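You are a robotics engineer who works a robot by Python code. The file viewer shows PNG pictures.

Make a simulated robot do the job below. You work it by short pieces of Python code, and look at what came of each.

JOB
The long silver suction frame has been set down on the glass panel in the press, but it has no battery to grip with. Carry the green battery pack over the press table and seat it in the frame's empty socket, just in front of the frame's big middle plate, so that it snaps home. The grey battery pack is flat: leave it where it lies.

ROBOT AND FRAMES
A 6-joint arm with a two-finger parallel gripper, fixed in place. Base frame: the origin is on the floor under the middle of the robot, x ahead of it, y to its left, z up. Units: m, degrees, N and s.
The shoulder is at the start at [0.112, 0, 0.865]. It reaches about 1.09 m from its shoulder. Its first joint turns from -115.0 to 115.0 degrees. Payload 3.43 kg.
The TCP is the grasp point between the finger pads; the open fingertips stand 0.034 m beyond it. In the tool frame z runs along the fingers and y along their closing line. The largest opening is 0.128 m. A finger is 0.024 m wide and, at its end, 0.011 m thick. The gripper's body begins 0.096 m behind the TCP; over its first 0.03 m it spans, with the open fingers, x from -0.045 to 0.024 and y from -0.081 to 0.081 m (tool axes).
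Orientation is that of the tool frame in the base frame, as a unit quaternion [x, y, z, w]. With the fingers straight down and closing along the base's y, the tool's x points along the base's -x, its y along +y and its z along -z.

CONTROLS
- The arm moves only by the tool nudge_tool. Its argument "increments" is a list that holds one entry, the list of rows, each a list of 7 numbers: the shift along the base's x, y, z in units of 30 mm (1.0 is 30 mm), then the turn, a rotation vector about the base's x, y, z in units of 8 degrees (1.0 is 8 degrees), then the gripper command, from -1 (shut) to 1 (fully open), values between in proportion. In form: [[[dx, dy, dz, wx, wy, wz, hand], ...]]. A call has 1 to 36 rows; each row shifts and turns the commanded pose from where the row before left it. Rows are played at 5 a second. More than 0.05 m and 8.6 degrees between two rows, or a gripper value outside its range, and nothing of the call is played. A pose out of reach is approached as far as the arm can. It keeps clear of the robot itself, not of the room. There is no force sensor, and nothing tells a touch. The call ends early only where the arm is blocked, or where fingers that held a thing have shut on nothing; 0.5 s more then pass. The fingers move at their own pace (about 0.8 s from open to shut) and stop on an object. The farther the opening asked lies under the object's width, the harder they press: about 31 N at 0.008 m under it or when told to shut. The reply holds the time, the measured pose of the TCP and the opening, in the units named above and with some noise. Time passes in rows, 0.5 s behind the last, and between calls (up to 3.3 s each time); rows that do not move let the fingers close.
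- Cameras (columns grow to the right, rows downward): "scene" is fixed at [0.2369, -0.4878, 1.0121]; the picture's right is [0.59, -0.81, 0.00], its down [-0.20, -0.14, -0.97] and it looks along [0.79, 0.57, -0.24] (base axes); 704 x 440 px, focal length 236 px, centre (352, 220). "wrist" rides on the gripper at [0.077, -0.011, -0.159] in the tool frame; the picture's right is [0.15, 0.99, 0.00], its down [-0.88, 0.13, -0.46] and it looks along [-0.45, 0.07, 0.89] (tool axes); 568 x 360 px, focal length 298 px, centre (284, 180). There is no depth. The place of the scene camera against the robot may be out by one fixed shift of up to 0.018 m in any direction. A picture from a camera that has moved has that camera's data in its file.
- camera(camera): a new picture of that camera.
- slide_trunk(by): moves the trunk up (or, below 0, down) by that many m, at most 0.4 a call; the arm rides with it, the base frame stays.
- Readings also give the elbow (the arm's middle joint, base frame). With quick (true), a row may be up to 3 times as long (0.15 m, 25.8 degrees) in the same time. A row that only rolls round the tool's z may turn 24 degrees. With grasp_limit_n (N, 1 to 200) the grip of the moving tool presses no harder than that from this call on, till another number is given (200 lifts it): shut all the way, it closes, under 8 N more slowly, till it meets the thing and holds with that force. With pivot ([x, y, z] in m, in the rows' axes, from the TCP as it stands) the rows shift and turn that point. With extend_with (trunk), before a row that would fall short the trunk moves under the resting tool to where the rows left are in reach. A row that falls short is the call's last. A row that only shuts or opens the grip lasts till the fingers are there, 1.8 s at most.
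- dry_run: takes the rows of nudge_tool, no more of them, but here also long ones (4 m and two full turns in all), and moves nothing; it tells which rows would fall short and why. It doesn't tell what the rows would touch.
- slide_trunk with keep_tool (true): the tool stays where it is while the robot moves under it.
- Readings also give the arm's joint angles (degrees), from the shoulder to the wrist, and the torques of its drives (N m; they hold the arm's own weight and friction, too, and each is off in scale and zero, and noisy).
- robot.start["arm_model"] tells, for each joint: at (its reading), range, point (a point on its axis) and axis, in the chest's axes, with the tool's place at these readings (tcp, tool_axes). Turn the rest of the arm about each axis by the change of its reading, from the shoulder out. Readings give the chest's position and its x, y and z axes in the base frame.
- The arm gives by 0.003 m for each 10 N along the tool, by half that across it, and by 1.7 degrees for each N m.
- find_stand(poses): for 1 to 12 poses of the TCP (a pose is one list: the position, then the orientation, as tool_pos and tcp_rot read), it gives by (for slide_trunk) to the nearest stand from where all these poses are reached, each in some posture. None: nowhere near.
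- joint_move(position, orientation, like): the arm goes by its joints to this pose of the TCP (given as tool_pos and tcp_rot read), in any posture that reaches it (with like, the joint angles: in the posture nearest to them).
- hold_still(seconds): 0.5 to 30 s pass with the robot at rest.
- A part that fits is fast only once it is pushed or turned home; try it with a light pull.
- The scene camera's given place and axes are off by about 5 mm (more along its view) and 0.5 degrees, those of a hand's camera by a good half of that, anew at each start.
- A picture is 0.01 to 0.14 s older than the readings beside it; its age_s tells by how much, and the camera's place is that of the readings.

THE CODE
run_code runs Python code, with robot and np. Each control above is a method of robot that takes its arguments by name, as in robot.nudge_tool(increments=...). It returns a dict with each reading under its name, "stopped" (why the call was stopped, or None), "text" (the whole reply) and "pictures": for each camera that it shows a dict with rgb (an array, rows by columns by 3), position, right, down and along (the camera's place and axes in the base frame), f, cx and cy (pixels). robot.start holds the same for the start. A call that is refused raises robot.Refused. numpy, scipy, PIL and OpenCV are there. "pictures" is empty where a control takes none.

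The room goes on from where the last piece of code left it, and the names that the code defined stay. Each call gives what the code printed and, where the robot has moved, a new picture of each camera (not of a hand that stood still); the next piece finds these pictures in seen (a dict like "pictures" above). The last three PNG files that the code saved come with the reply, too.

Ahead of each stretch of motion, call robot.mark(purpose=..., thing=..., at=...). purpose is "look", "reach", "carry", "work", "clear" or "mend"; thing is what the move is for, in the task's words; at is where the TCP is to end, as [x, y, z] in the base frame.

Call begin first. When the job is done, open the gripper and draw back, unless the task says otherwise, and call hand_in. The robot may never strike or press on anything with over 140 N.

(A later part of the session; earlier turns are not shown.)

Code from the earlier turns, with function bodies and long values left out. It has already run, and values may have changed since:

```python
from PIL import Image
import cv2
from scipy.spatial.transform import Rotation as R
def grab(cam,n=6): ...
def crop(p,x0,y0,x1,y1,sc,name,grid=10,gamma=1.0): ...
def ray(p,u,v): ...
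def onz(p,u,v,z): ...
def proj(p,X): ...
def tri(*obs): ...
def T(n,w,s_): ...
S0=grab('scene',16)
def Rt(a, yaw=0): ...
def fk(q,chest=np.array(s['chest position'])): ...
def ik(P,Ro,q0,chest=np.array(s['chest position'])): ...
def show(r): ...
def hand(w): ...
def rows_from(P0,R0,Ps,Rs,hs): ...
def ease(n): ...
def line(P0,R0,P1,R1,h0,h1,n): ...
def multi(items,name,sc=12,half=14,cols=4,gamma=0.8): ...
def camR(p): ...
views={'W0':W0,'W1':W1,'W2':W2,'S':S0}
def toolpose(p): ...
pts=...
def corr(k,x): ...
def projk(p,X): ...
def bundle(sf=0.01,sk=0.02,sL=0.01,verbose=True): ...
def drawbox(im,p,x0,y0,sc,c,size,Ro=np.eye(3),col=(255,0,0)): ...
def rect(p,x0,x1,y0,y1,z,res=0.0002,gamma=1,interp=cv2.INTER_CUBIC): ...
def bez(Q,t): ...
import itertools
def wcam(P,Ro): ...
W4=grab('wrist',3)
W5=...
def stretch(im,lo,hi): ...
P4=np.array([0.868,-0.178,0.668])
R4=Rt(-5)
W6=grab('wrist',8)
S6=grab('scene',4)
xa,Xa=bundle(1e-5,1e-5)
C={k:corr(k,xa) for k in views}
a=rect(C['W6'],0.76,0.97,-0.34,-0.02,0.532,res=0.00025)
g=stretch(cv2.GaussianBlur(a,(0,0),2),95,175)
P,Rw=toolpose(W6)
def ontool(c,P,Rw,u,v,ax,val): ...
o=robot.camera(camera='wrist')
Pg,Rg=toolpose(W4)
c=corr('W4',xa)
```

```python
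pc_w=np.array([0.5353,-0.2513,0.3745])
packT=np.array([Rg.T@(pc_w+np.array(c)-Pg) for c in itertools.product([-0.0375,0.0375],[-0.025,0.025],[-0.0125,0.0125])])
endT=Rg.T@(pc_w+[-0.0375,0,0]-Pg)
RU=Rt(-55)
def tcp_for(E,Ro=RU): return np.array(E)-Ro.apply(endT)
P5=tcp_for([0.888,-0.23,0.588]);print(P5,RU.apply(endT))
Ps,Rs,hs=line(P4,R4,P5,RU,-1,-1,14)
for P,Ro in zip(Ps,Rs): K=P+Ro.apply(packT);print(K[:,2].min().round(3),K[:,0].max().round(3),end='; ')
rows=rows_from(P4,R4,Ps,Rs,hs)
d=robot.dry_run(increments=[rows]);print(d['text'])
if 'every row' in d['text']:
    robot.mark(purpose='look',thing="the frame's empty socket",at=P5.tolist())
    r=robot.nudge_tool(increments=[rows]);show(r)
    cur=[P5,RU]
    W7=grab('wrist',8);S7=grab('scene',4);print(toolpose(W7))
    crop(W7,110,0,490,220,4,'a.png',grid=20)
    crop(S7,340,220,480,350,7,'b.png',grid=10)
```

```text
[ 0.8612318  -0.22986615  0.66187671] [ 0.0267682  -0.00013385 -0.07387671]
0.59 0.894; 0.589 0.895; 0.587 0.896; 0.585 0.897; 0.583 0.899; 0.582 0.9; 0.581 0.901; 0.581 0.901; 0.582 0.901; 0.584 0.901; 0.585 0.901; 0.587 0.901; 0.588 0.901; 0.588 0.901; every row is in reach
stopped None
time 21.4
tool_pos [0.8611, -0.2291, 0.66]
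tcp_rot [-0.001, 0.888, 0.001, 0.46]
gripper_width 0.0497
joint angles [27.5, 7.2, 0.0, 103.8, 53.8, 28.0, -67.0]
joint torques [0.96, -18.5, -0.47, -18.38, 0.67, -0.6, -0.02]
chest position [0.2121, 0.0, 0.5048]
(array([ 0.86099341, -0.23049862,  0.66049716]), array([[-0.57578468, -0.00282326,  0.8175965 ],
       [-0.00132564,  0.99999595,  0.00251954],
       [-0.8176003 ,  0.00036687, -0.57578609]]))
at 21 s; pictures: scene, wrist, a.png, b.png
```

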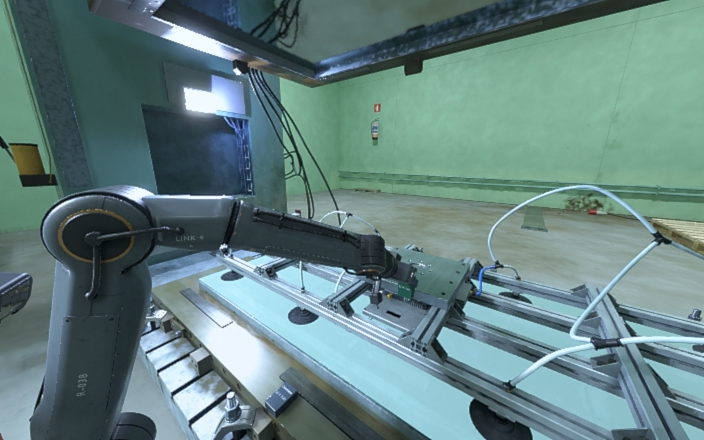

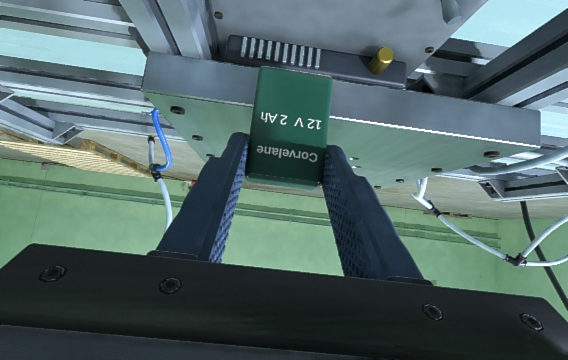

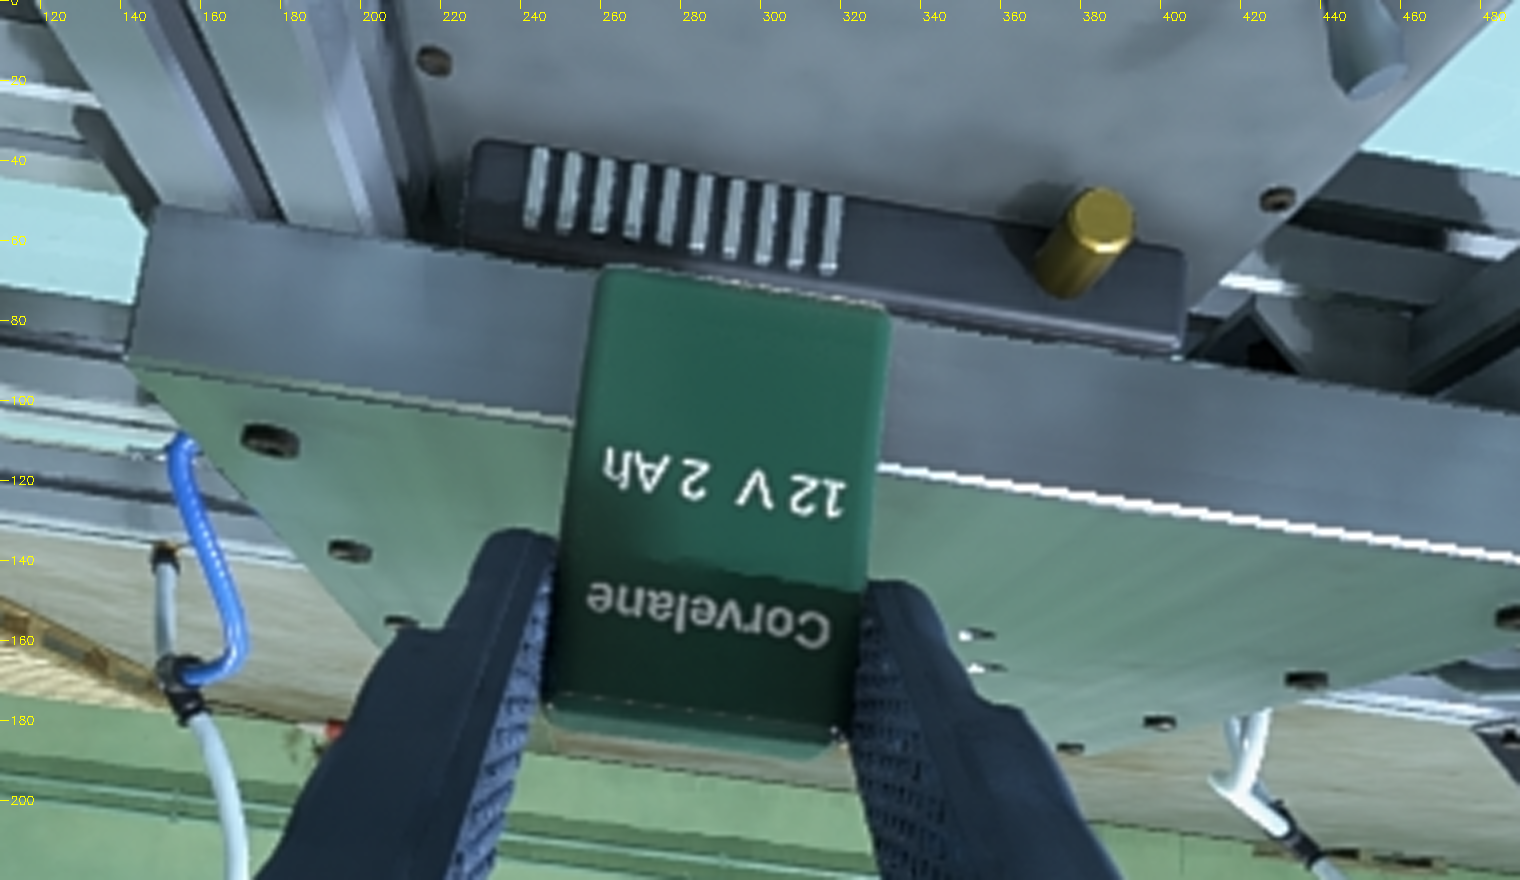

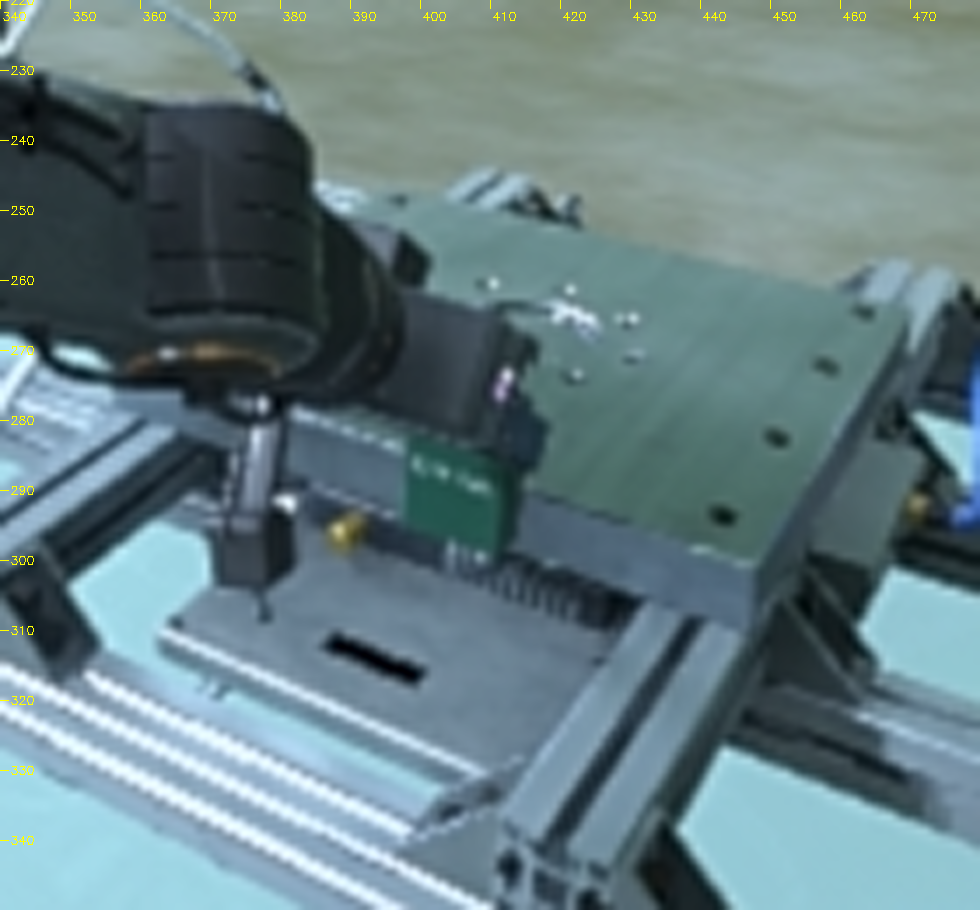

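```python
ch=np.array([0.2121,0,0.5048])
def jac(q,ptT):
    J=np.zeros((3,7));p0,R0_,_=fk(q,ch);e0=p0+R0_@ptT
    for i in range(7):
        qq=np.array(q,float);qq[i]+=0.01;p,Rr,_=fk(qq,ch);J[:,i]=(p+Rr@ptT-e0)/np.radians(0.01)
    return J
wt=1/np.array([0.4,0.7,1e3,0.4,0.1,0.1,0.05])
def force(r,tau0,ptT=None):
    J=jac(r['joint angles'],endT if ptT is None else ptT);d=np.array(r['joint torques'])-tau0
    return -np.linalg.lstsq(J.T*wt[:,None],d*wt,rcond=None)[0]
def endpos(r): return np.array(r['tool_pos'])+R.from_quat(r['tcp_rot']).apply(endT)
log=[]
def step(dP,h=-1):
    global r
    r=robot.nudge_tool(increments=[[[*(np.array(dP)/0.03).tolist(),0,0,0,h]]]);cur[0]=cur[0]+dP;log.append(r);return r
def guarded(dP,n,thr=4,tau0=None):
    tau=np.array(r['joint torques']) if tau0 is None else tau0
    for i in range(n):
        rr=step(np.array(dP));F=force(rr,tau)
        print('cmd',(cur[0]+cur[1].apply(endT)).round(4),'meas',endpos(rr).round(4),'F',F.round(1),rr['joint torques'],rr['stopped'])
        if -F@np.array(dP)/np.linalg.norm(dP)>thr or np.linalg.norm(F)>2*thr or rr['stopped']: return True,tau
        tau=0.5*tau+0.5*np.array(rr['joint torques'])
    return False,tau
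robot.mark(purpose='look',thing="the frame's empty socket",at=tcp_for([0.888,-0.23,0.533]).tolist())
hit,tau=guarded([0,0,-0.005],13)
W8=grab('wrist',4);crop(W8,110,0,490,220,4,'a.png',grid=20)
```

```text
cmd [ 0.888 -0.23   0.583] meas [ 0.8882 -0.2297  0.5811] F [0.2 0.2 0.5] [0.85, -18.68, -0.41, -17.84, 0.55, -0.65, 0.01] None
cmd [ 0.888 -0.23   0.578] meas [ 0.8868 -0.2285  0.5756] F [-0.6  0.2  0.5] [1.21, -18.32, -0.32, -17.6, 0.72, -0.68, -0.03] None
cmd [ 0.888 -0.23   0.573] meas [ 0.8878 -0.231   0.5723] F [ 0.5 -0.1  0.1] [0.76, -18.71, -0.38, -17.71, 0.53, -0.63, 0.05] None
cmd [ 0.888 -0.23   0.568] meas [ 0.8874 -0.2296  0.5663] F [ 0.4 -0.2  0.1] [0.95, -18.23, -0.41, -17.77, 0.56, -0.51, 0.02] None
cmd [ 0.888 -0.23   0.563] meas [ 0.8883 -0.2299  0.5617] F [-0.5 -0.2  0.5] [0.47, -18.46, -0.43, -17.38, 0.59, -0.55, 0.06] None
cmd [ 0.888 -0.23   0.558] meas [ 0.8891 -0.2299  0.5548] F [ 1.  -0.1 -0.6] [0.67, -19.16, -0.36, -17.51, 0.54, -0.52, 0.03] None
cmd [ 0.888 -0.23   0.553] meas [ 0.8882 -0.2306  0.5521] F [ 1.1 -0.5 -0.9] [0.65, -19.26, -0.57, -17.87, 0.59, -0.34, 0.02] None
cmd [ 0.888 -0.23   0.548] meas [ 0.8879 -0.2305  0.546 ] F [ 0.6 -0.1  0. ] [0.68, -19.05, -0.49, -17.49, 0.52, -0.37, 0.02] None
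cmd [ 0.888 -0.23   0.543] meas [ 0.8875 -0.2299  0.542 ] F [ 0.6 -0.4 -0.1] [0.63, -18.92, -0.41, -17.53, 0.54, -0.22, 0.02] None
cmd [ 0.888 -0.23   0.538] meas [ 0.8881 -0.2298  0.5377] F [0.4 0.1 0.1] [0.75, -19.2, -0.47, -17.15, 0.54, -0.34, 0.02] None
cmd [ 0.888 -0.23   0.533] meas [ 0.8886 -0.2304  0.532 ] F [-1.1 -0.1  1. ] [0.08, -18.79, -0.37, -16.93, 0.53, -0.32, 0.02] None
cmd [ 0.888 -0.23   0.528] meas [ 0.8886 -0.2306  0.5318] F [ 2.5 -0.1  9.3] [1.44, -13.01, -0.42, -9.58, -0.18, -0.01, 0.1] None
at 28 s; pictures: scene, wrist, a.png
```

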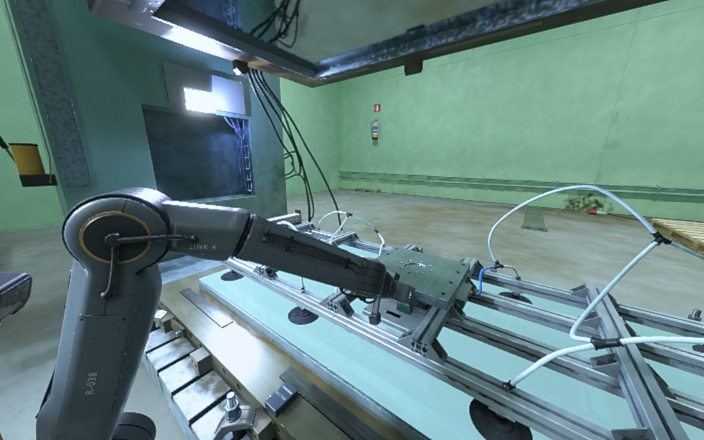

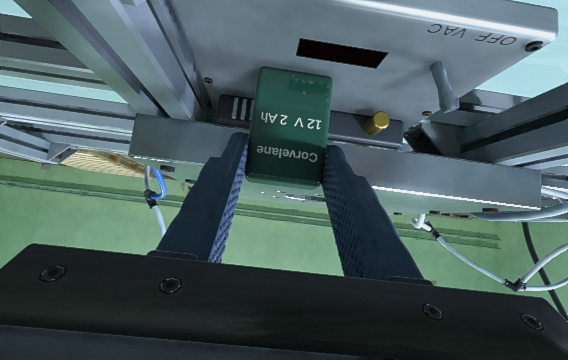

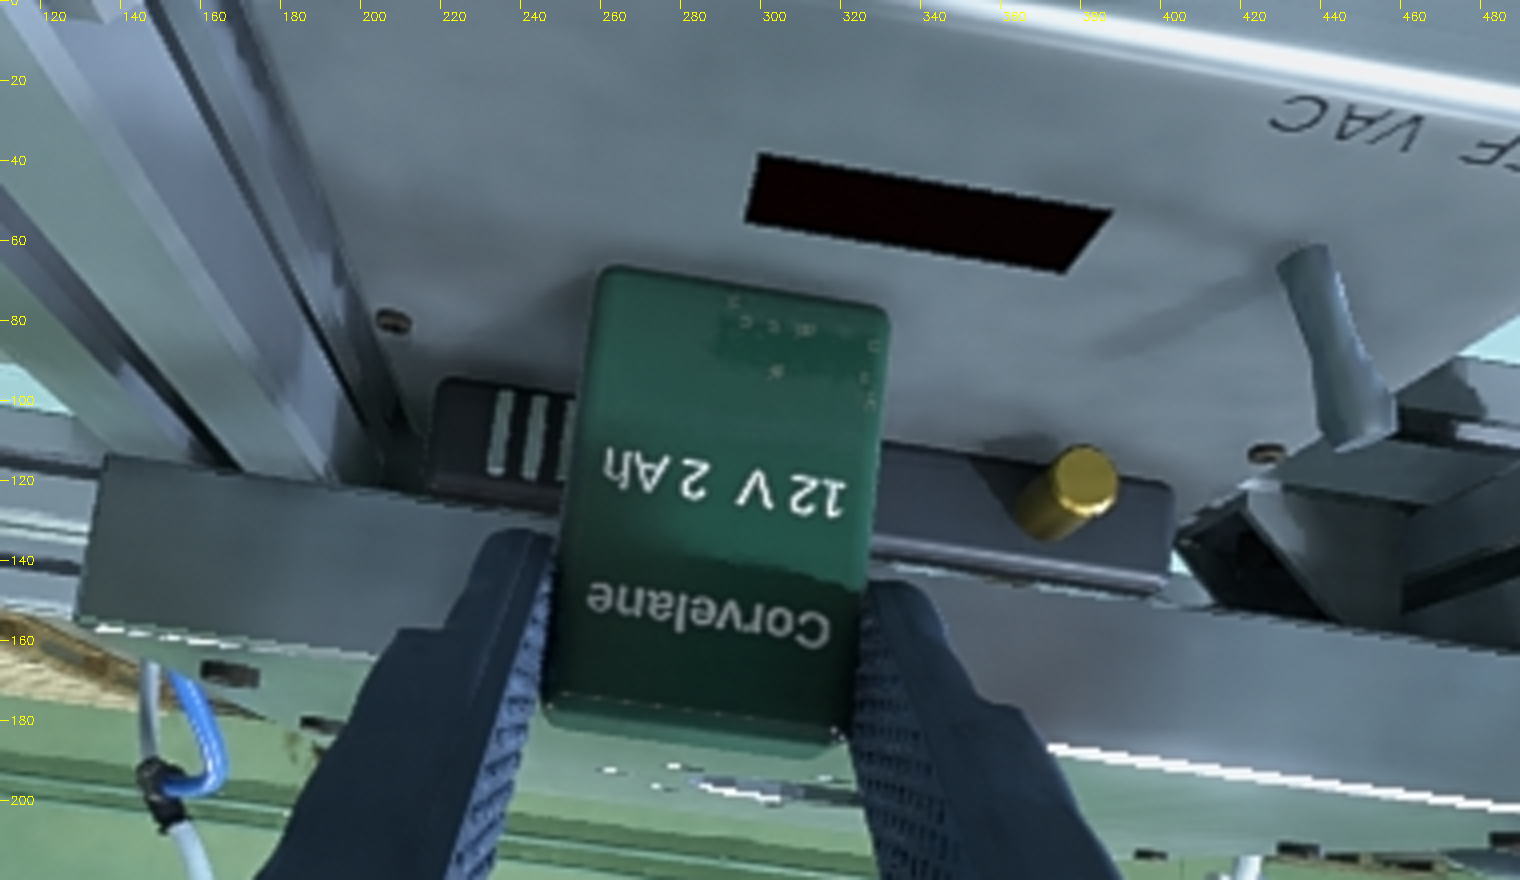

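```python
tauF=np.mean([x['joint torques'] for x in log[-6:-2]],0)
def feel(dP,n,lat=7,tau=None,verbose=True):
    tau=tauF if tau is None else tau
    for i in range(n):
        rr=step(np.array(dP));F=force(rr,tau)
        print('cmd',(cur[0]+cur[1].apply(endT)).round(4),'meas',endpos(rr).round(4),'F',F.round(1),rr['gripper_width'],rr['stopped'])
        if np.hypot(*F[:2])>lat or F[2]>20 or rr['stopped']: return True
    return False
robot.mark(purpose='look',thing="the frame's empty socket",at=tcp_for([0.888,-0.268,0.533]).tolist())
feel([0,-0.002,0.003],1)
feel([0,-0.0045,0],8)
W9=grab('wrist',4);crop(W9,110,0,490,220,4,'a.png',grid=20)
```

```text
cmd [ 0.888 -0.232  0.531] meas [ 0.8876 -0.2314  0.5315] F [1.2 1.8 5.2] 0.0497 None
cmd [ 0.888  -0.2365  0.531 ] meas [ 0.8859 -0.2357  0.531 ] F [-0.5  1.5  5.5] 0.0497 None
cmd [ 0.888 -0.241  0.531] meas [ 0.8876 -0.241   0.5303] F [2.9 1.4 4.7] 0.0497 None
cmd [ 0.888  -0.2455  0.531 ] meas [ 0.8866 -0.2453  0.5314] F [0.1 1.7 6.5] 0.0497 None
cmd [ 0.888 -0.25   0.531] meas [ 0.8856 -0.2489  0.5322] F [-0.2  1.4  4.9] 0.0497 None
cmd [ 0.888  -0.2545  0.531 ] meas [ 0.8879 -0.2526  0.5311] F [-0.5  1.8  6.6] 0.0497 None
cmd [ 0.888 -0.259  0.531] meas [ 0.8876 -0.2576  0.5317] F [0.1 1.7 5.5] 0.0497 None
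cmd [ 0.888  -0.2635  0.531 ] meas [ 0.8878 -0.2626  0.5316] F [-0.2  1.7  5.4] 0.0497 None
cmd [ 0.888 -0.268  0.531] meas [ 0.887  -0.2663  0.5306] F [0.3 1.7 5.7] 0.0497 None
at 32 s; pictures: scene, wrist, a.png
```

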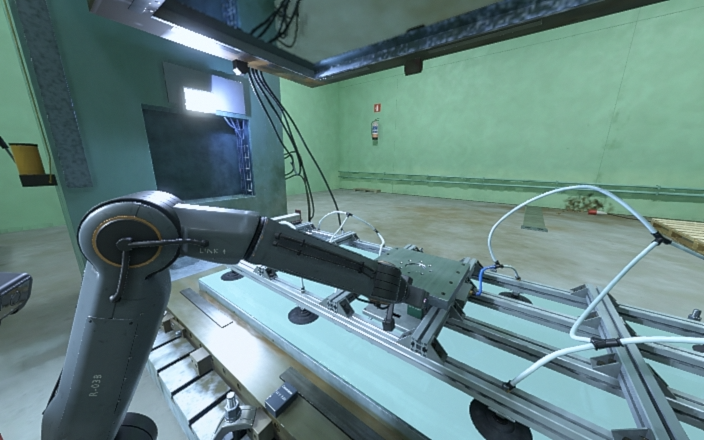

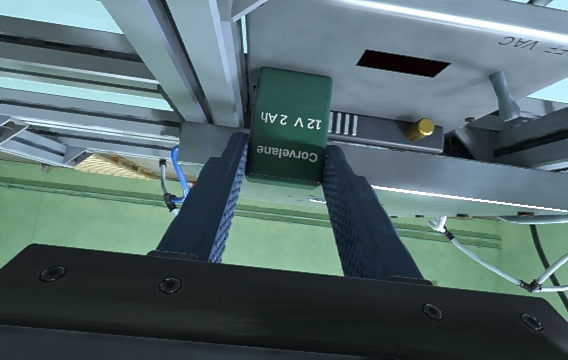

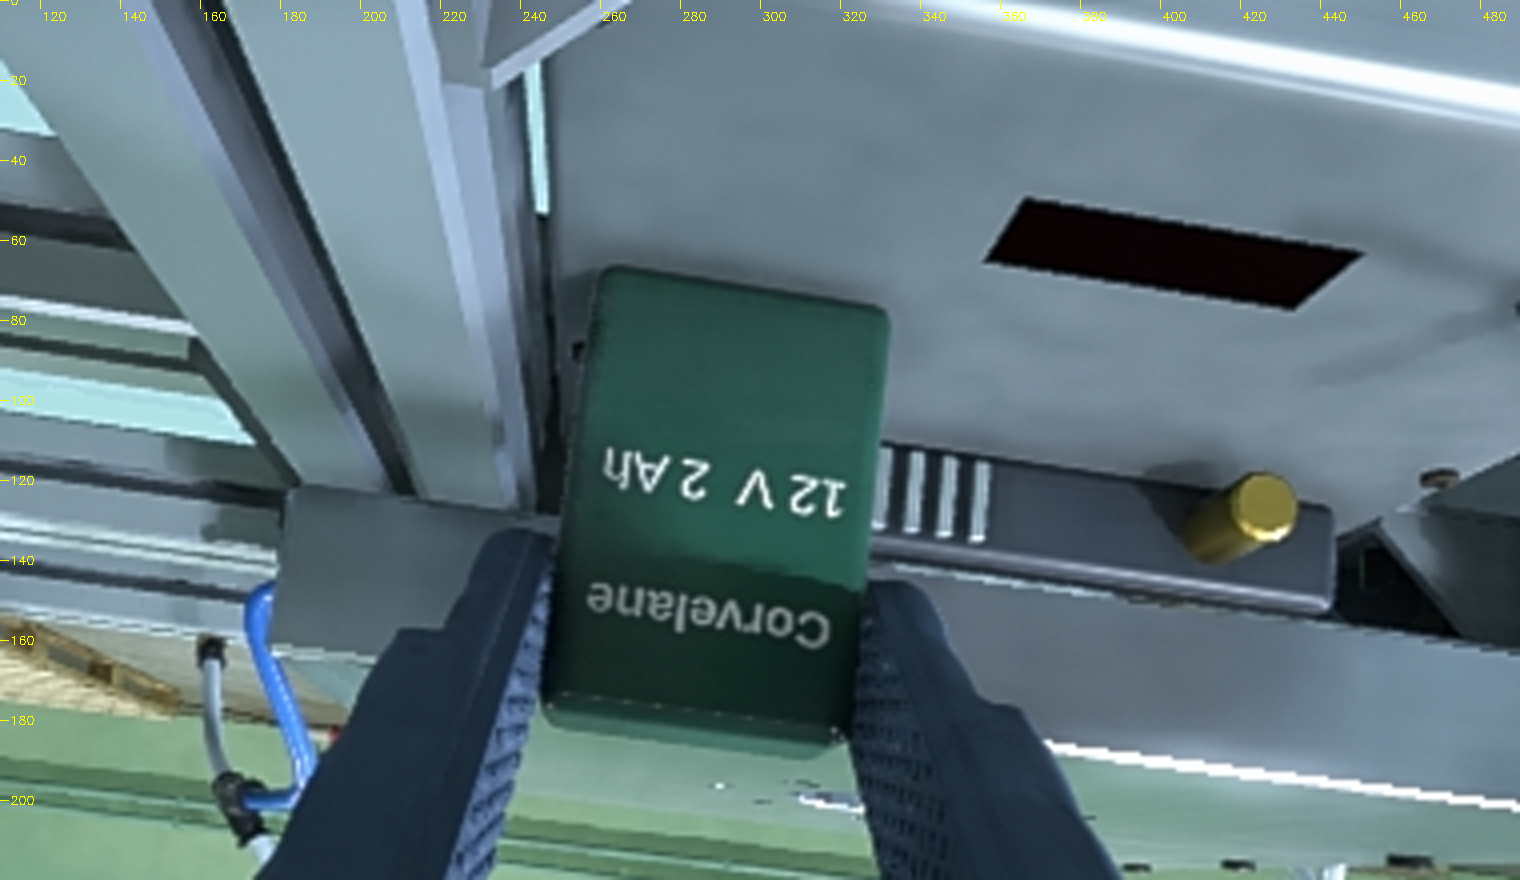

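```python
robot.mark(purpose='look',thing="the frame's empty socket",at=tcp_for([0.825,-0.268,0.533]).tolist())
feel([-0.0045,0,0],14)
W10=grab('wrist',4);crop(W10,110,0,490,220,4,'a.png',grid=20)
```

```text
cmd [ 0.8835 -0.268   0.531 ] meas [ 0.8833 -0.2681  0.5312] F [ 3.6 -0.7  4.2] 0.0497 None
cmd [ 0.879 -0.268  0.531] meas [ 0.8799 -0.2683  0.5312] F [ 4.3 -0.7  5.7] 0.0497 None
cmd [ 0.8745 -0.268   0.531 ] meas [ 0.8754 -0.2681  0.5317] F [ 4.4 -1.2  5.7] 0.0497 None
cmd [ 0.87  -0.268  0.531] meas [ 0.8705 -0.2683  0.5318] F [ 2.  -0.5  4.4] 0.0497 None
cmd [ 0.8655 -0.268   0.531 ] meas [ 0.8655 -0.2684  0.5316] F [ 3.  -1.   5.1] 0.0497 None
cmd [ 0.861 -0.268  0.531] meas [ 0.8603 -0.2695  0.5317] F [ 2.6 -0.5  5.3] 0.0497 None
cmd [ 0.8565 -0.268   0.531 ] meas [ 0.8566 -0.2679  0.5323] F [ 1.5 -0.1  5.6] 0.0497 None
cmd [ 0.852 -0.268  0.531] meas [ 0.8519 -0.2681  0.5314] F [ 2.1 -1.1  5.6] 0.0497 None
cmd [ 0.8475 -0.268   0.531 ] meas [ 0.8466 -0.2685  0.5319] F [ 1.6 -1.5  8.2] 0.0497 None
cmd [ 0.843 -0.268  0.531] meas [ 0.8437 -0.2679  0.5323] F [ 2.7 -1.   8.1] 0.0497 None
cmd [ 0.8385 -0.268   0.531 ] meas [ 0.8394 -0.269   0.5322] F [ 2.2 -0.9  8.5] 0.0497 None
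cmd [ 0.834 -0.268  0.531] meas [ 0.8346 -0.2675  0.5318] F [ 2.5 -1.4  7.3] 0.0497 None
cmd [ 0.8295 -0.268   0.531 ] meas [ 0.8301 -0.2686  0.5318] F [ 1.7 -1.3  8.3] 0.0497 None
cmd [ 0.825 -0.268  0.531] meas [ 0.8266 -0.2673  0.5315] F [ 2.2 -1.3  9.3] 0.0497 None
at 40 s; pictures: scene, wrist, a.png
```

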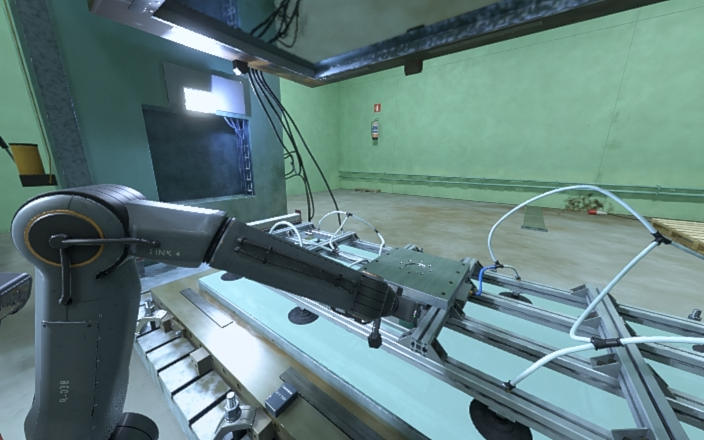

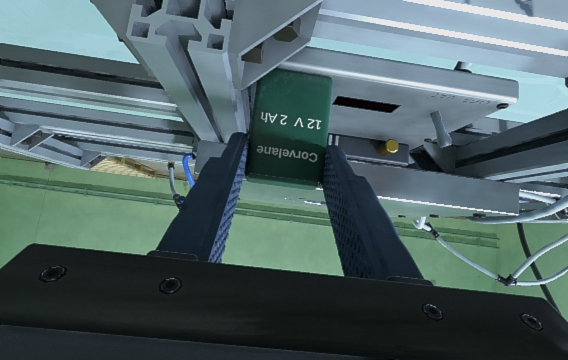

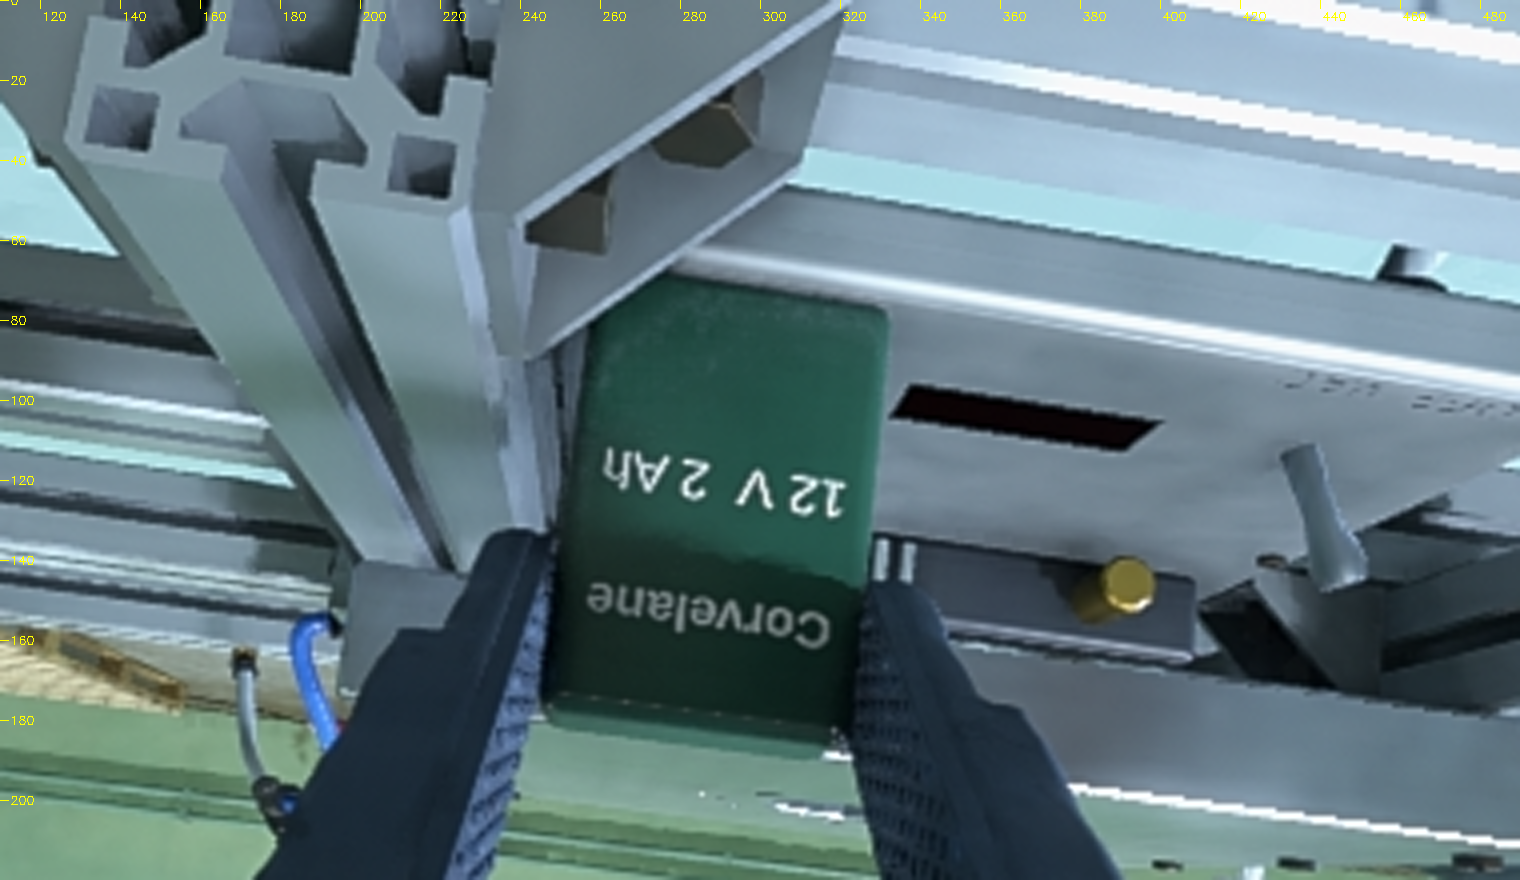

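```python
def goto_pts(Es,h=-1):
    global r
    Ps=[tcp_for(E,cur[1]) for E in Es]
    rows=rows_from(cur[0],cur[1],Ps,[cur[1]]*len(Ps),[h]*len(Ps))
    r=robot.nudge_tool(increments=[rows]);cur[0]=Ps[-1];log.append(r);print('at',endpos(r).round(4),force(r,tauF).round(1),r['stopped'])
for k,w in (('W7',W7),('W8',W8),('W10',W10)): views[k]=w
C={k:corr(k,xa) for k in views}
print('brass tip',tri((C['W7'],385,53.5),(C['W8'],381.5,120),(C['W10'],392,146),(C['W0'],232.2,223.5)))
print('toggle top',tri((C['W7'],454,19),(C['W8'],451,107),(C['W5'],330,250.5)))
robot.mark(purpose='look',thing="the frame's empty socket",at=tcp_for([0.884,-0.087,0.533]).tolist())
goto_pts([[0.829,-0.268,0.536],[0.845,-0.268,0.538],[0.866,-0.266,0.538],[0.881,-0.258,0.538],[0.885,-0.242,0.537],[0.885,-0.232,0.534],[0.885,-0.23,0.531]])
feel([0,0.005,0],29)
W11=grab('wrist',4);crop(W11,110,0,490,220,4,'a.png',grid=20)
```

```text
brass tip (array([ 0.9106866 , -0.1583447 ,  0.54321184]), [array([-0.2,  1.1]), array([-1.2,  0.9]), array([-0.2, -0.6]), array([ 0.4, -0.4])])
toggle top (array([ 0.84785179, -0.14266933,  0.55483308]), [array([-1. , -0.5]), array([-1.2,  1.1]), array([ 0.9, -0.4])])
at [ 0.8851 -0.2319  0.5307] [-0.9 -1.1  5.2] None
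cmd [ 0.885 -0.225  0.531] meas [ 0.8847 -0.2254  0.5317] F [ 0.1 -3.3  7.5] 0.0497 None
cmd [ 0.885 -0.22   0.531] meas [ 0.8853 -0.22    0.5317] F [ 0.3 -3.1  6.8] 0.0497 None
cmd [ 0.885 -0.215  0.531] meas [ 0.8843 -0.2151  0.5322] F [-0.2 -2.5  7.8] 0.0497 None
cmd [ 0.885 -0.21   0.531] meas [ 0.884  -0.2106  0.5326] F [ 0.3 -2.9  7.7] 0.0497 None
cmd [ 0.885 -0.205  0.531] meas [ 0.8848 -0.2064  0.5302] F [-0.8 -3.   8.4] 0.0497 None
cmd [ 0.885 -0.2    0.531] meas [ 0.8859 -0.2005  0.5324] F [-4.  -3.1  9.2] 0.0497 None
cmd [ 0.885 -0.195  0.531] meas [ 0.8852 -0.1958  0.5313] F [ 0.1 -2.3  6. ] 0.0497 None
cmd [ 0.885 -0.19   0.531] meas [ 0.8855 -0.1891  0.5306] F [-2.2 -1.7  7.5] 0.0497 None
cmd [ 0.885 -0.185  0.531] meas [ 0.8835 -0.186   0.5302] F [-2.8 -2.5  7.3] 0.0497 None
cmd [ 0.885 -0.18   0.531] meas [ 0.8845 -0.1809  0.5311] F [ 0.5 -2.2  6.6] 0.0497 None
cmd [ 0.885 -0.175  0.531] meas [ 0.8844 -0.1761  0.531 ] F [-1.9 -2.4  7.8] 0.0497 None
cmd [ 0.885 -0.17   0.531] meas [ 0.8846 -0.1717  0.5312] F [-4.  -2.3  8.3] 0.0497 None
cmd [ 0.885 -0.165  0.531] meas [ 0.8848 -0.1661  0.5306] F [-1.6 -1.   8.1] 0.0497 None
cmd [ 0.885 -0.16   0.531] meas [ 0.8853 -0.1615  0.5326] F [ 0.1 -1.9  7. ] 0.0497 None
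cmd [ 0.885 -0.155  0.531] meas [ 0.8823 -0.1564  0.5302] F [-4.1 -1.9  9.3] 0.0497 None
cmd [ 0.885 -0.15   0.531] meas [ 0.885  -0.151   0.5307] F [-2.6 -1.3  9.2] 0.0497 None
cmd [ 0.885 -0.145  0.531] meas [ 0.8857 -0.1457  0.531 ] F [-2.7 -2.5  9.3] 0.0497 None
cmd [ 0.885 -0.14   0.531] meas [ 0.8846 -0.1411  0.5308] F [-0.7 -2.   7.8] 0.0497 None
cmd [ 0.885 -0.135  0.531] meas [ 0.8847 -0.1352  0.5307] F [-1.4 -2.7 10.5] 0.0497 None
cmd [ 0.885 -0.13   0.531] meas [ 0.8847 -0.129   0.5309] F [-1.6 -1.1  8.3] 0.0497 None
cmd [ 0.885 -0.125  0.531] meas [ 0.8855 -0.1263  0.5326] F [-0.8 -2.  10.3] 0.0497 None
cmd [ 0.885 -0.12   0.531] meas [ 0.8865 -0.1213  0.5307] F [-4.3 -2.8 11.8] 0.0497 None
cmd [ 0.885 -0.115  0.531] meas [ 0.8853 -0.1171  0.5309] F [-2.3 -2.5 11.6] 0.0497 None
cmd [ 0.885 -0.11   0.531] meas [ 0.883  -0.1119  0.5319] F [-3.7 -3.3 12.9] 0.0497 None
cmd [ 0.885 -0.105  0.531] meas [ 0.8844 -0.1077  0.5322] F [-2.2 -3.3 12.4] 0.0497 None
cmd [ 0.885 -0.1    0.531] meas [ 0.8843 -0.1016  0.5315] F [-4.  -3.1 13.4] 0.0497 None
cmd [ 0.885 -0.095  0.531] meas [ 0.8847 -0.0965  0.5311] F [-2.6 -2.4 12.9] 0.0497 None
cmd [ 0.885 -0.09   0.531] meas [ 0.8834 -0.091   0.5313] F [-6.2 -2.5 13.1] 0.0497 None
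cmd [ 0.885 -0.085  0.531] meas [ 0.8855 -0.0851  0.5277] F [-6.1  1.5  4.6] 0.0497 None
at 58 s; pictures: scene, wrist, a.png
```

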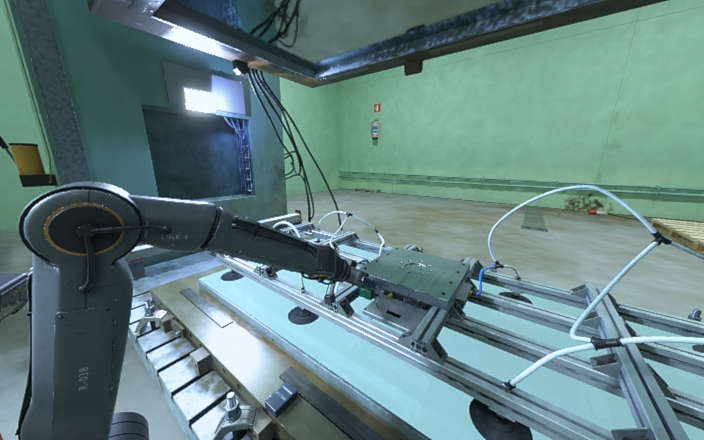

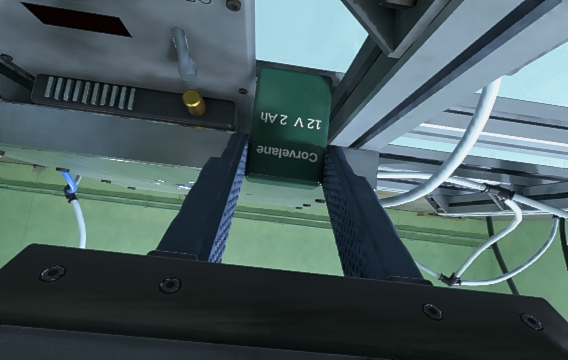

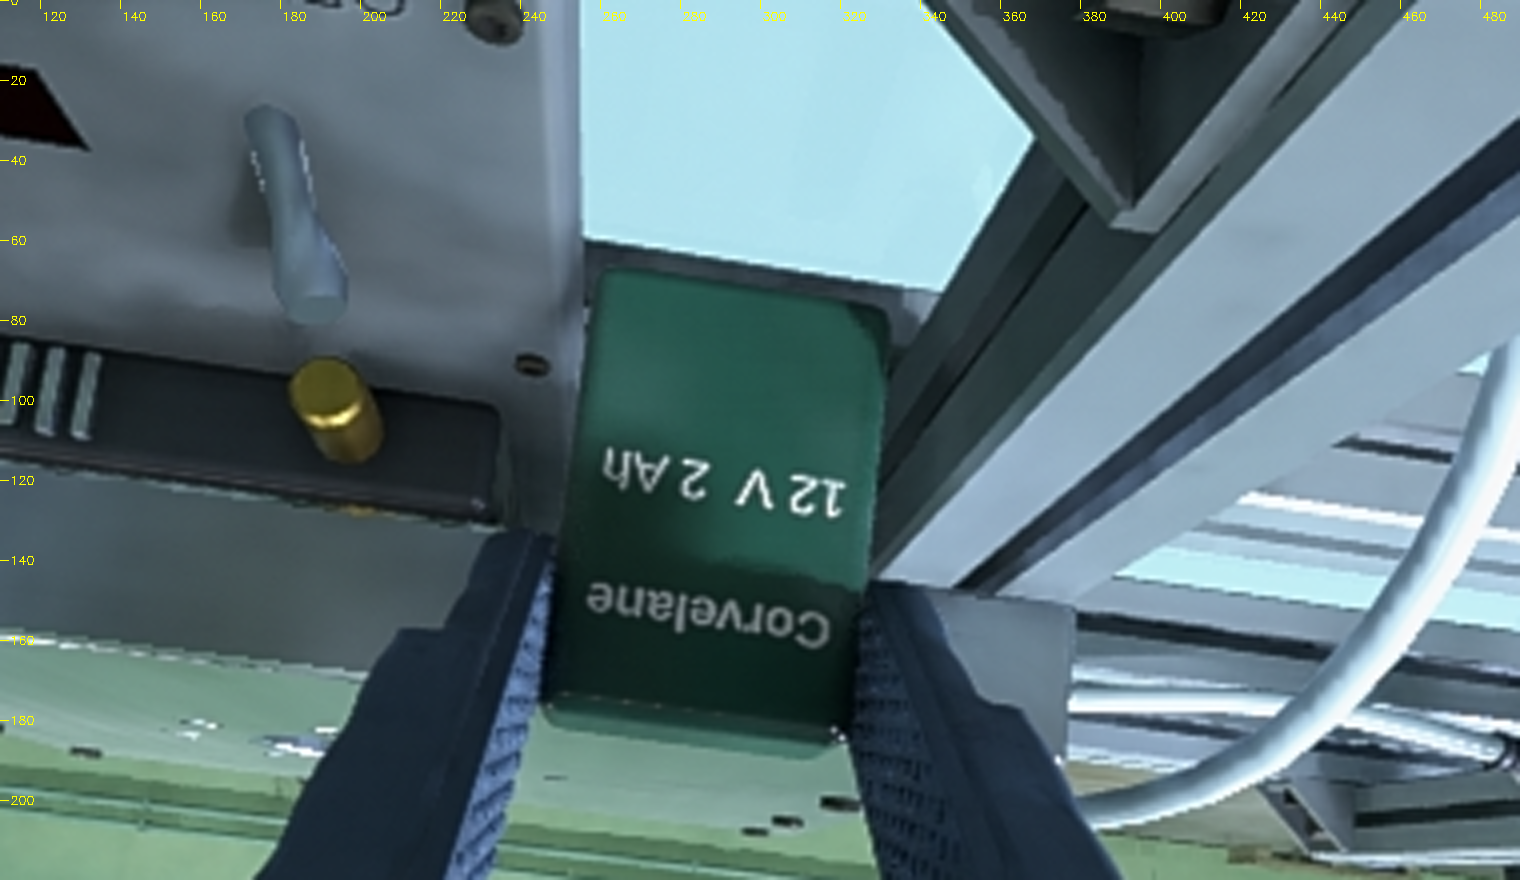

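```python
views['W11']=W11;C['W11']=corr('W11',xa)
print('panel edge',onz(C['W11'],255,30,0.525),'rail',onz(C['W11'],400,75,0.565),onz(C['W11'],340,135,0.565))
robot.mark(purpose='look',thing="the frame's empty socket",at=tcp_for([0.885,-0.087,0.507]).tolist())
guarded([0,-0.002,-0.003],1)
hit,tau=guarded([0,0,-0.004],6)
W12=grab('wrist',4);crop(W12,110,0,490,220,4,'a.png',grid=20,gamma=0.7)
```

```text
panel edge [ 0.84486353 -0.11222789  0.525     ] rail [ 0.80061209 -0.04722057  0.565     ] [ 0.88666024 -0.04840352  0.565     ]
cmd [ 0.885 -0.087  0.528] meas [ 0.8835 -0.0851  0.5248] F [ 1.2 -0.4 -0.6] [1.03, -15.75, -0.38, -17.55, 0.34, -0.6, -0.07] None
cmd [ 0.885 -0.087  0.524] meas [ 0.8846 -0.0874  0.5222] F [ 1.  -0.1 -0.1] [0.3, -16.5, -0.54, -16.79, 0.22, -0.65, -0.01] None
cmd [ 0.885 -0.087  0.52 ] meas [ 0.8841 -0.0863  0.5184] F [ 1.2 -0.1 -0.1] [1.33, -15.67, -0.42, -17.07, 0.24, -0.46, 0.02] None
cmd [ 0.885 -0.087  0.516] meas [ 0.8846 -0.0865  0.5135] F [-0.7 -0.1  0.4] [0.73, -15.79, -0.48, -17.06, 0.32, -0.53, -0.03] None
cmd [ 0.885 -0.087  0.512] meas [ 0.8849 -0.0864  0.5103] F [ 2.1 -0.3 -1. ] [0.55, -16.55, -0.53, -16.95, 0.11, -0.42, 0.03] None
cmd [ 0.885 -0.087  0.508] meas [ 0.8845 -0.0865  0.5062] F [ 2.1 -0.6 -1.1] [0.67, -16.72, -0.39, -16.92, 0.13, -0.24, 0.04] None
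cmd [ 0.885 -0.087  0.504] meas [ 0.8838 -0.0862  0.5023] F [ 2.5 -0.5 -1. ] [1.07, -16.79, -0.37, -16.71, 0.15, -0.06, 0.0] None
at 63 s; pictures: scene, wrist, a.png
```

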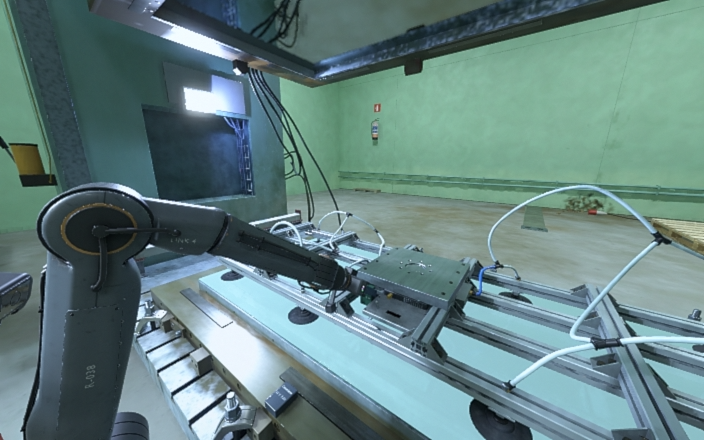

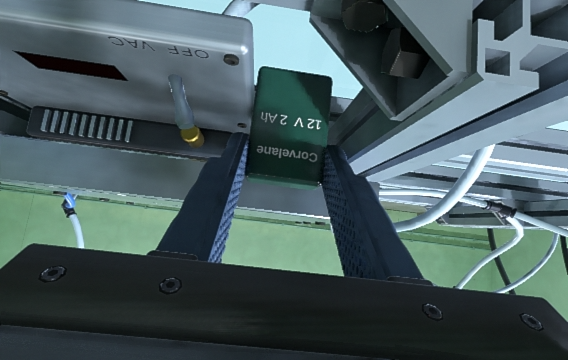

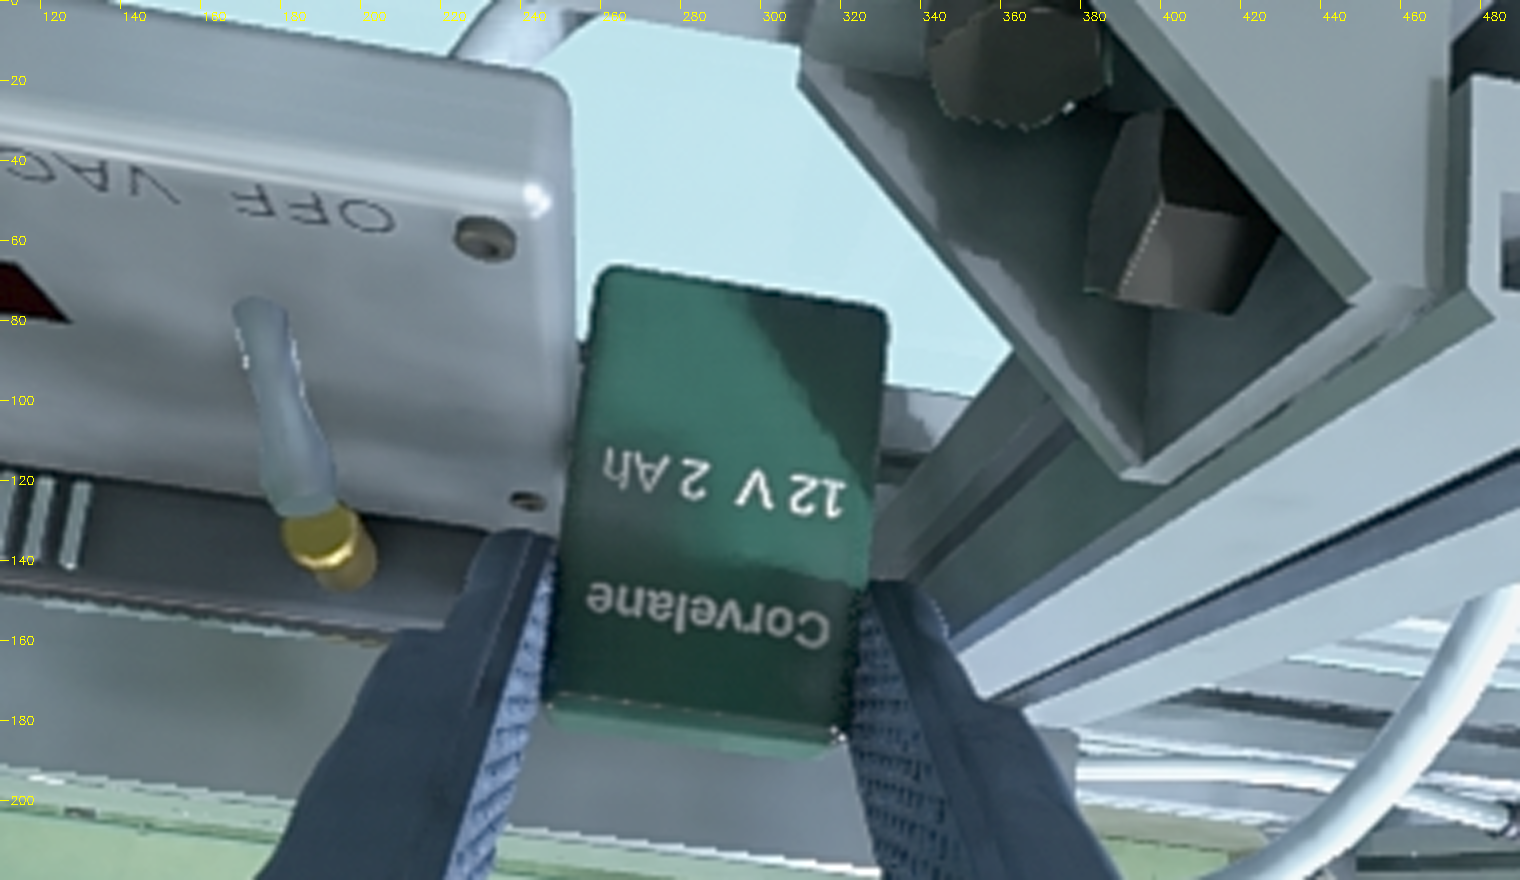

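```python
R0v=Rt(0)
low0=(R0v.apply(packT))[:,2].min();print(low0,R0v.apply(packT).round(4))
Pa=cur[0].copy();Pb=np.array([0.874,-0.2637,0.541-low0])
Ps=[];Rs=[]
for t in ease(26):
    u=np.clip((t-0.22)/0.68,0,1);u=u*u*(3-2*u)
    Ro=Rt(-55*(1-u));K=Ro.apply(packT)
    zl=np.interp(t,[0,0.12,0.22,0.32,0.55,0.75,0.9,1],[0.504,0.55,0.574,0.582,0.582,0.574,0.558,0.541])
    P=Pa+(Pb-Pa)*u;P[2]=zl-K[:,2].min();Ps.append(P);Rs.append(Ro)
    print(P.round(3),round(-55*(1-u)),(P+K).min(0).round(3),(P+K).max(0).round(3))
rows=rows_from(cur[0],cur[1],Ps,Rs,[-1]*len(Ps))
print(np.abs(np.array(rows)[:,4]).max()*8)
d=robot.dry_run(increments=[rows]);print(d['text'])
if 'every row' in d['text'] and np.abs(np.array(rows)[:,4]).max()*8<8.5:
    robot.mark(purpose='carry',thing='green battery pack',at=[0.874,-0.2637,0.575])
    r=robot.nudge_tool(increments=[rows]);show(r);cur=[Ps[-1],Rs[-1]]
    W13=grab('wrist',6);print(toolpose(W13));crop(W13,150,20,450,240,5,'a.png',grid=20)
```

```text
-0.07458077762932494 [[-0.038  -0.0251 -0.0745]
 [-0.0523 -0.0251 -0.054 ]
 [-0.038   0.0249 -0.0746]
 [-0.0524  0.0249 -0.0541]
 [ 0.0234 -0.025  -0.0314]
 [ 0.009  -0.025  -0.0109]
 [ 0.0234  0.025  -0.0315]
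 [ 0.009   0.025  -0.011 ]]
[ 0.858 -0.087  0.58 ] -55 [ 0.872 -0.112  0.506] [ 0.898 -0.062  0.581]
[ 0.858 -0.087  0.584] -55 [ 0.872 -0.112  0.51 ] [ 0.898 -0.062  0.586]
[ 0.858 -0.087  0.592] -55 [ 0.872 -0.112  0.518] [ 0.898 -0.062  0.593]
[ 0.858 -0.087  0.602] -55 [ 0.872 -0.112  0.528] [ 0.898 -0.062  0.604]
[ 0.858 -0.087  0.615] -55 [ 0.872 -0.112  0.541] [ 0.898 -0.062  0.616]
[ 0.858 -0.087  0.628] -55 [ 0.872 -0.112  0.554] [ 0.898 -0.062  0.629]
[ 0.858 -0.087  0.638] -55 [ 0.872 -0.112  0.564] [ 0.898 -0.062  0.639]
[ 0.858 -0.087  0.648] -55 [ 0.872 -0.112  0.574] [ 0.898 -0.062  0.65 ]
[ 0.859 -0.09   0.653] -54 [ 0.871 -0.115  0.579] [ 0.898 -0.065  0.654]
[ 0.859 -0.099  0.658] -51 [ 0.869 -0.124  0.582] [ 0.899 -0.074  0.659]
[ 0.861 -0.113  0.661] -47 [ 0.864 -0.138  0.582] [ 0.9   -0.088  0.66 ]
[ 0.862 -0.131  0.663] -41 [ 0.858 -0.156  0.582] [ 0.901 -0.106  0.661]
[ 0.864 -0.152  0.665] -35 [ 0.852 -0.177  0.582] [ 0.901 -0.127  0.661]
[ 0.866 -0.174  0.665] -28 [ 0.845 -0.199  0.582] [ 0.901 -0.149  0.66 ]
[ 0.868 -0.196  0.663] -21 [ 0.838 -0.222  0.579] [ 0.901 -0.171  0.656]
[ 0.87  -0.217  0.659] -15 [ 0.833 -0.242  0.577] [ 0.9   -0.192  0.651]
[ 0.871 -0.234  0.655] -9 [ 0.828 -0.259  0.575] [ 0.899 -0.209  0.645]
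[ 0.873 -0.248  0.649] -5 [ 0.825 -0.273  0.571] [ 0.899 -0.223  0.639]
[ 0.873 -0.257  0.642] -2 [ 0.823 -0.282  0.566] [ 0.898 -0.232  0.632]
[ 0.874 -0.262  0.637] 0 [ 0.822 -0.287  0.562] [ 0.898 -0.237  0.626]
[ 0.874 -0.264  0.632] 0 [ 0.822 -0.289  0.557] [ 0.897 -0.239  0.621]
[ 0.874 -0.264  0.626] 0 [ 0.822 -0.289  0.552] [ 0.897 -0.239  0.616]
[ 0.874 -0.264  0.622] 0 [ 0.822 -0.289  0.547] [ 0.897 -0.239  0.611]
[ 0.874 -0.264  0.618] 0 [ 0.822 -0.289  0.544] [ 0.897 -0.239  0.608]
[ 0.874 -0.264  0.616] 0 [ 0.822 -0.289  0.542] [ 0.897 -0.239  0.605]
[ 0.874 -0.264  0.616] 0 [ 0.822 -0.289  0.541] [ 0.897 -0.239  0.605]
6.910068937810684
every row is in reach
stopped None
time 68.0
tool_pos [0.8739, -0.263, 0.613]
tcp_rot [0.002, 1.0, -0.001, 0.0]
gripper_width 0.0497
joint angles [21.6, 38.6, 0.0, 49.1, -0.2, 92.3, -21.5]
joint torques [1.18, -30.2, -0.56, -16.51, 0.01, 0.08, -0.03]
chest position [0.2121, 0.0, 0.5047]
(array([ 0.87363864, -0.26293883,  0.61418555]), array([[-0.99999172,  0.00177727, -0.003661  ],
       [ 0.00178885,  0.9999934 , -0.00316097],
       [ 0.00365536, -0.0031675 , -0.9999883 ]]))
at 68 s; pictures: scene, wrist, a.png
```

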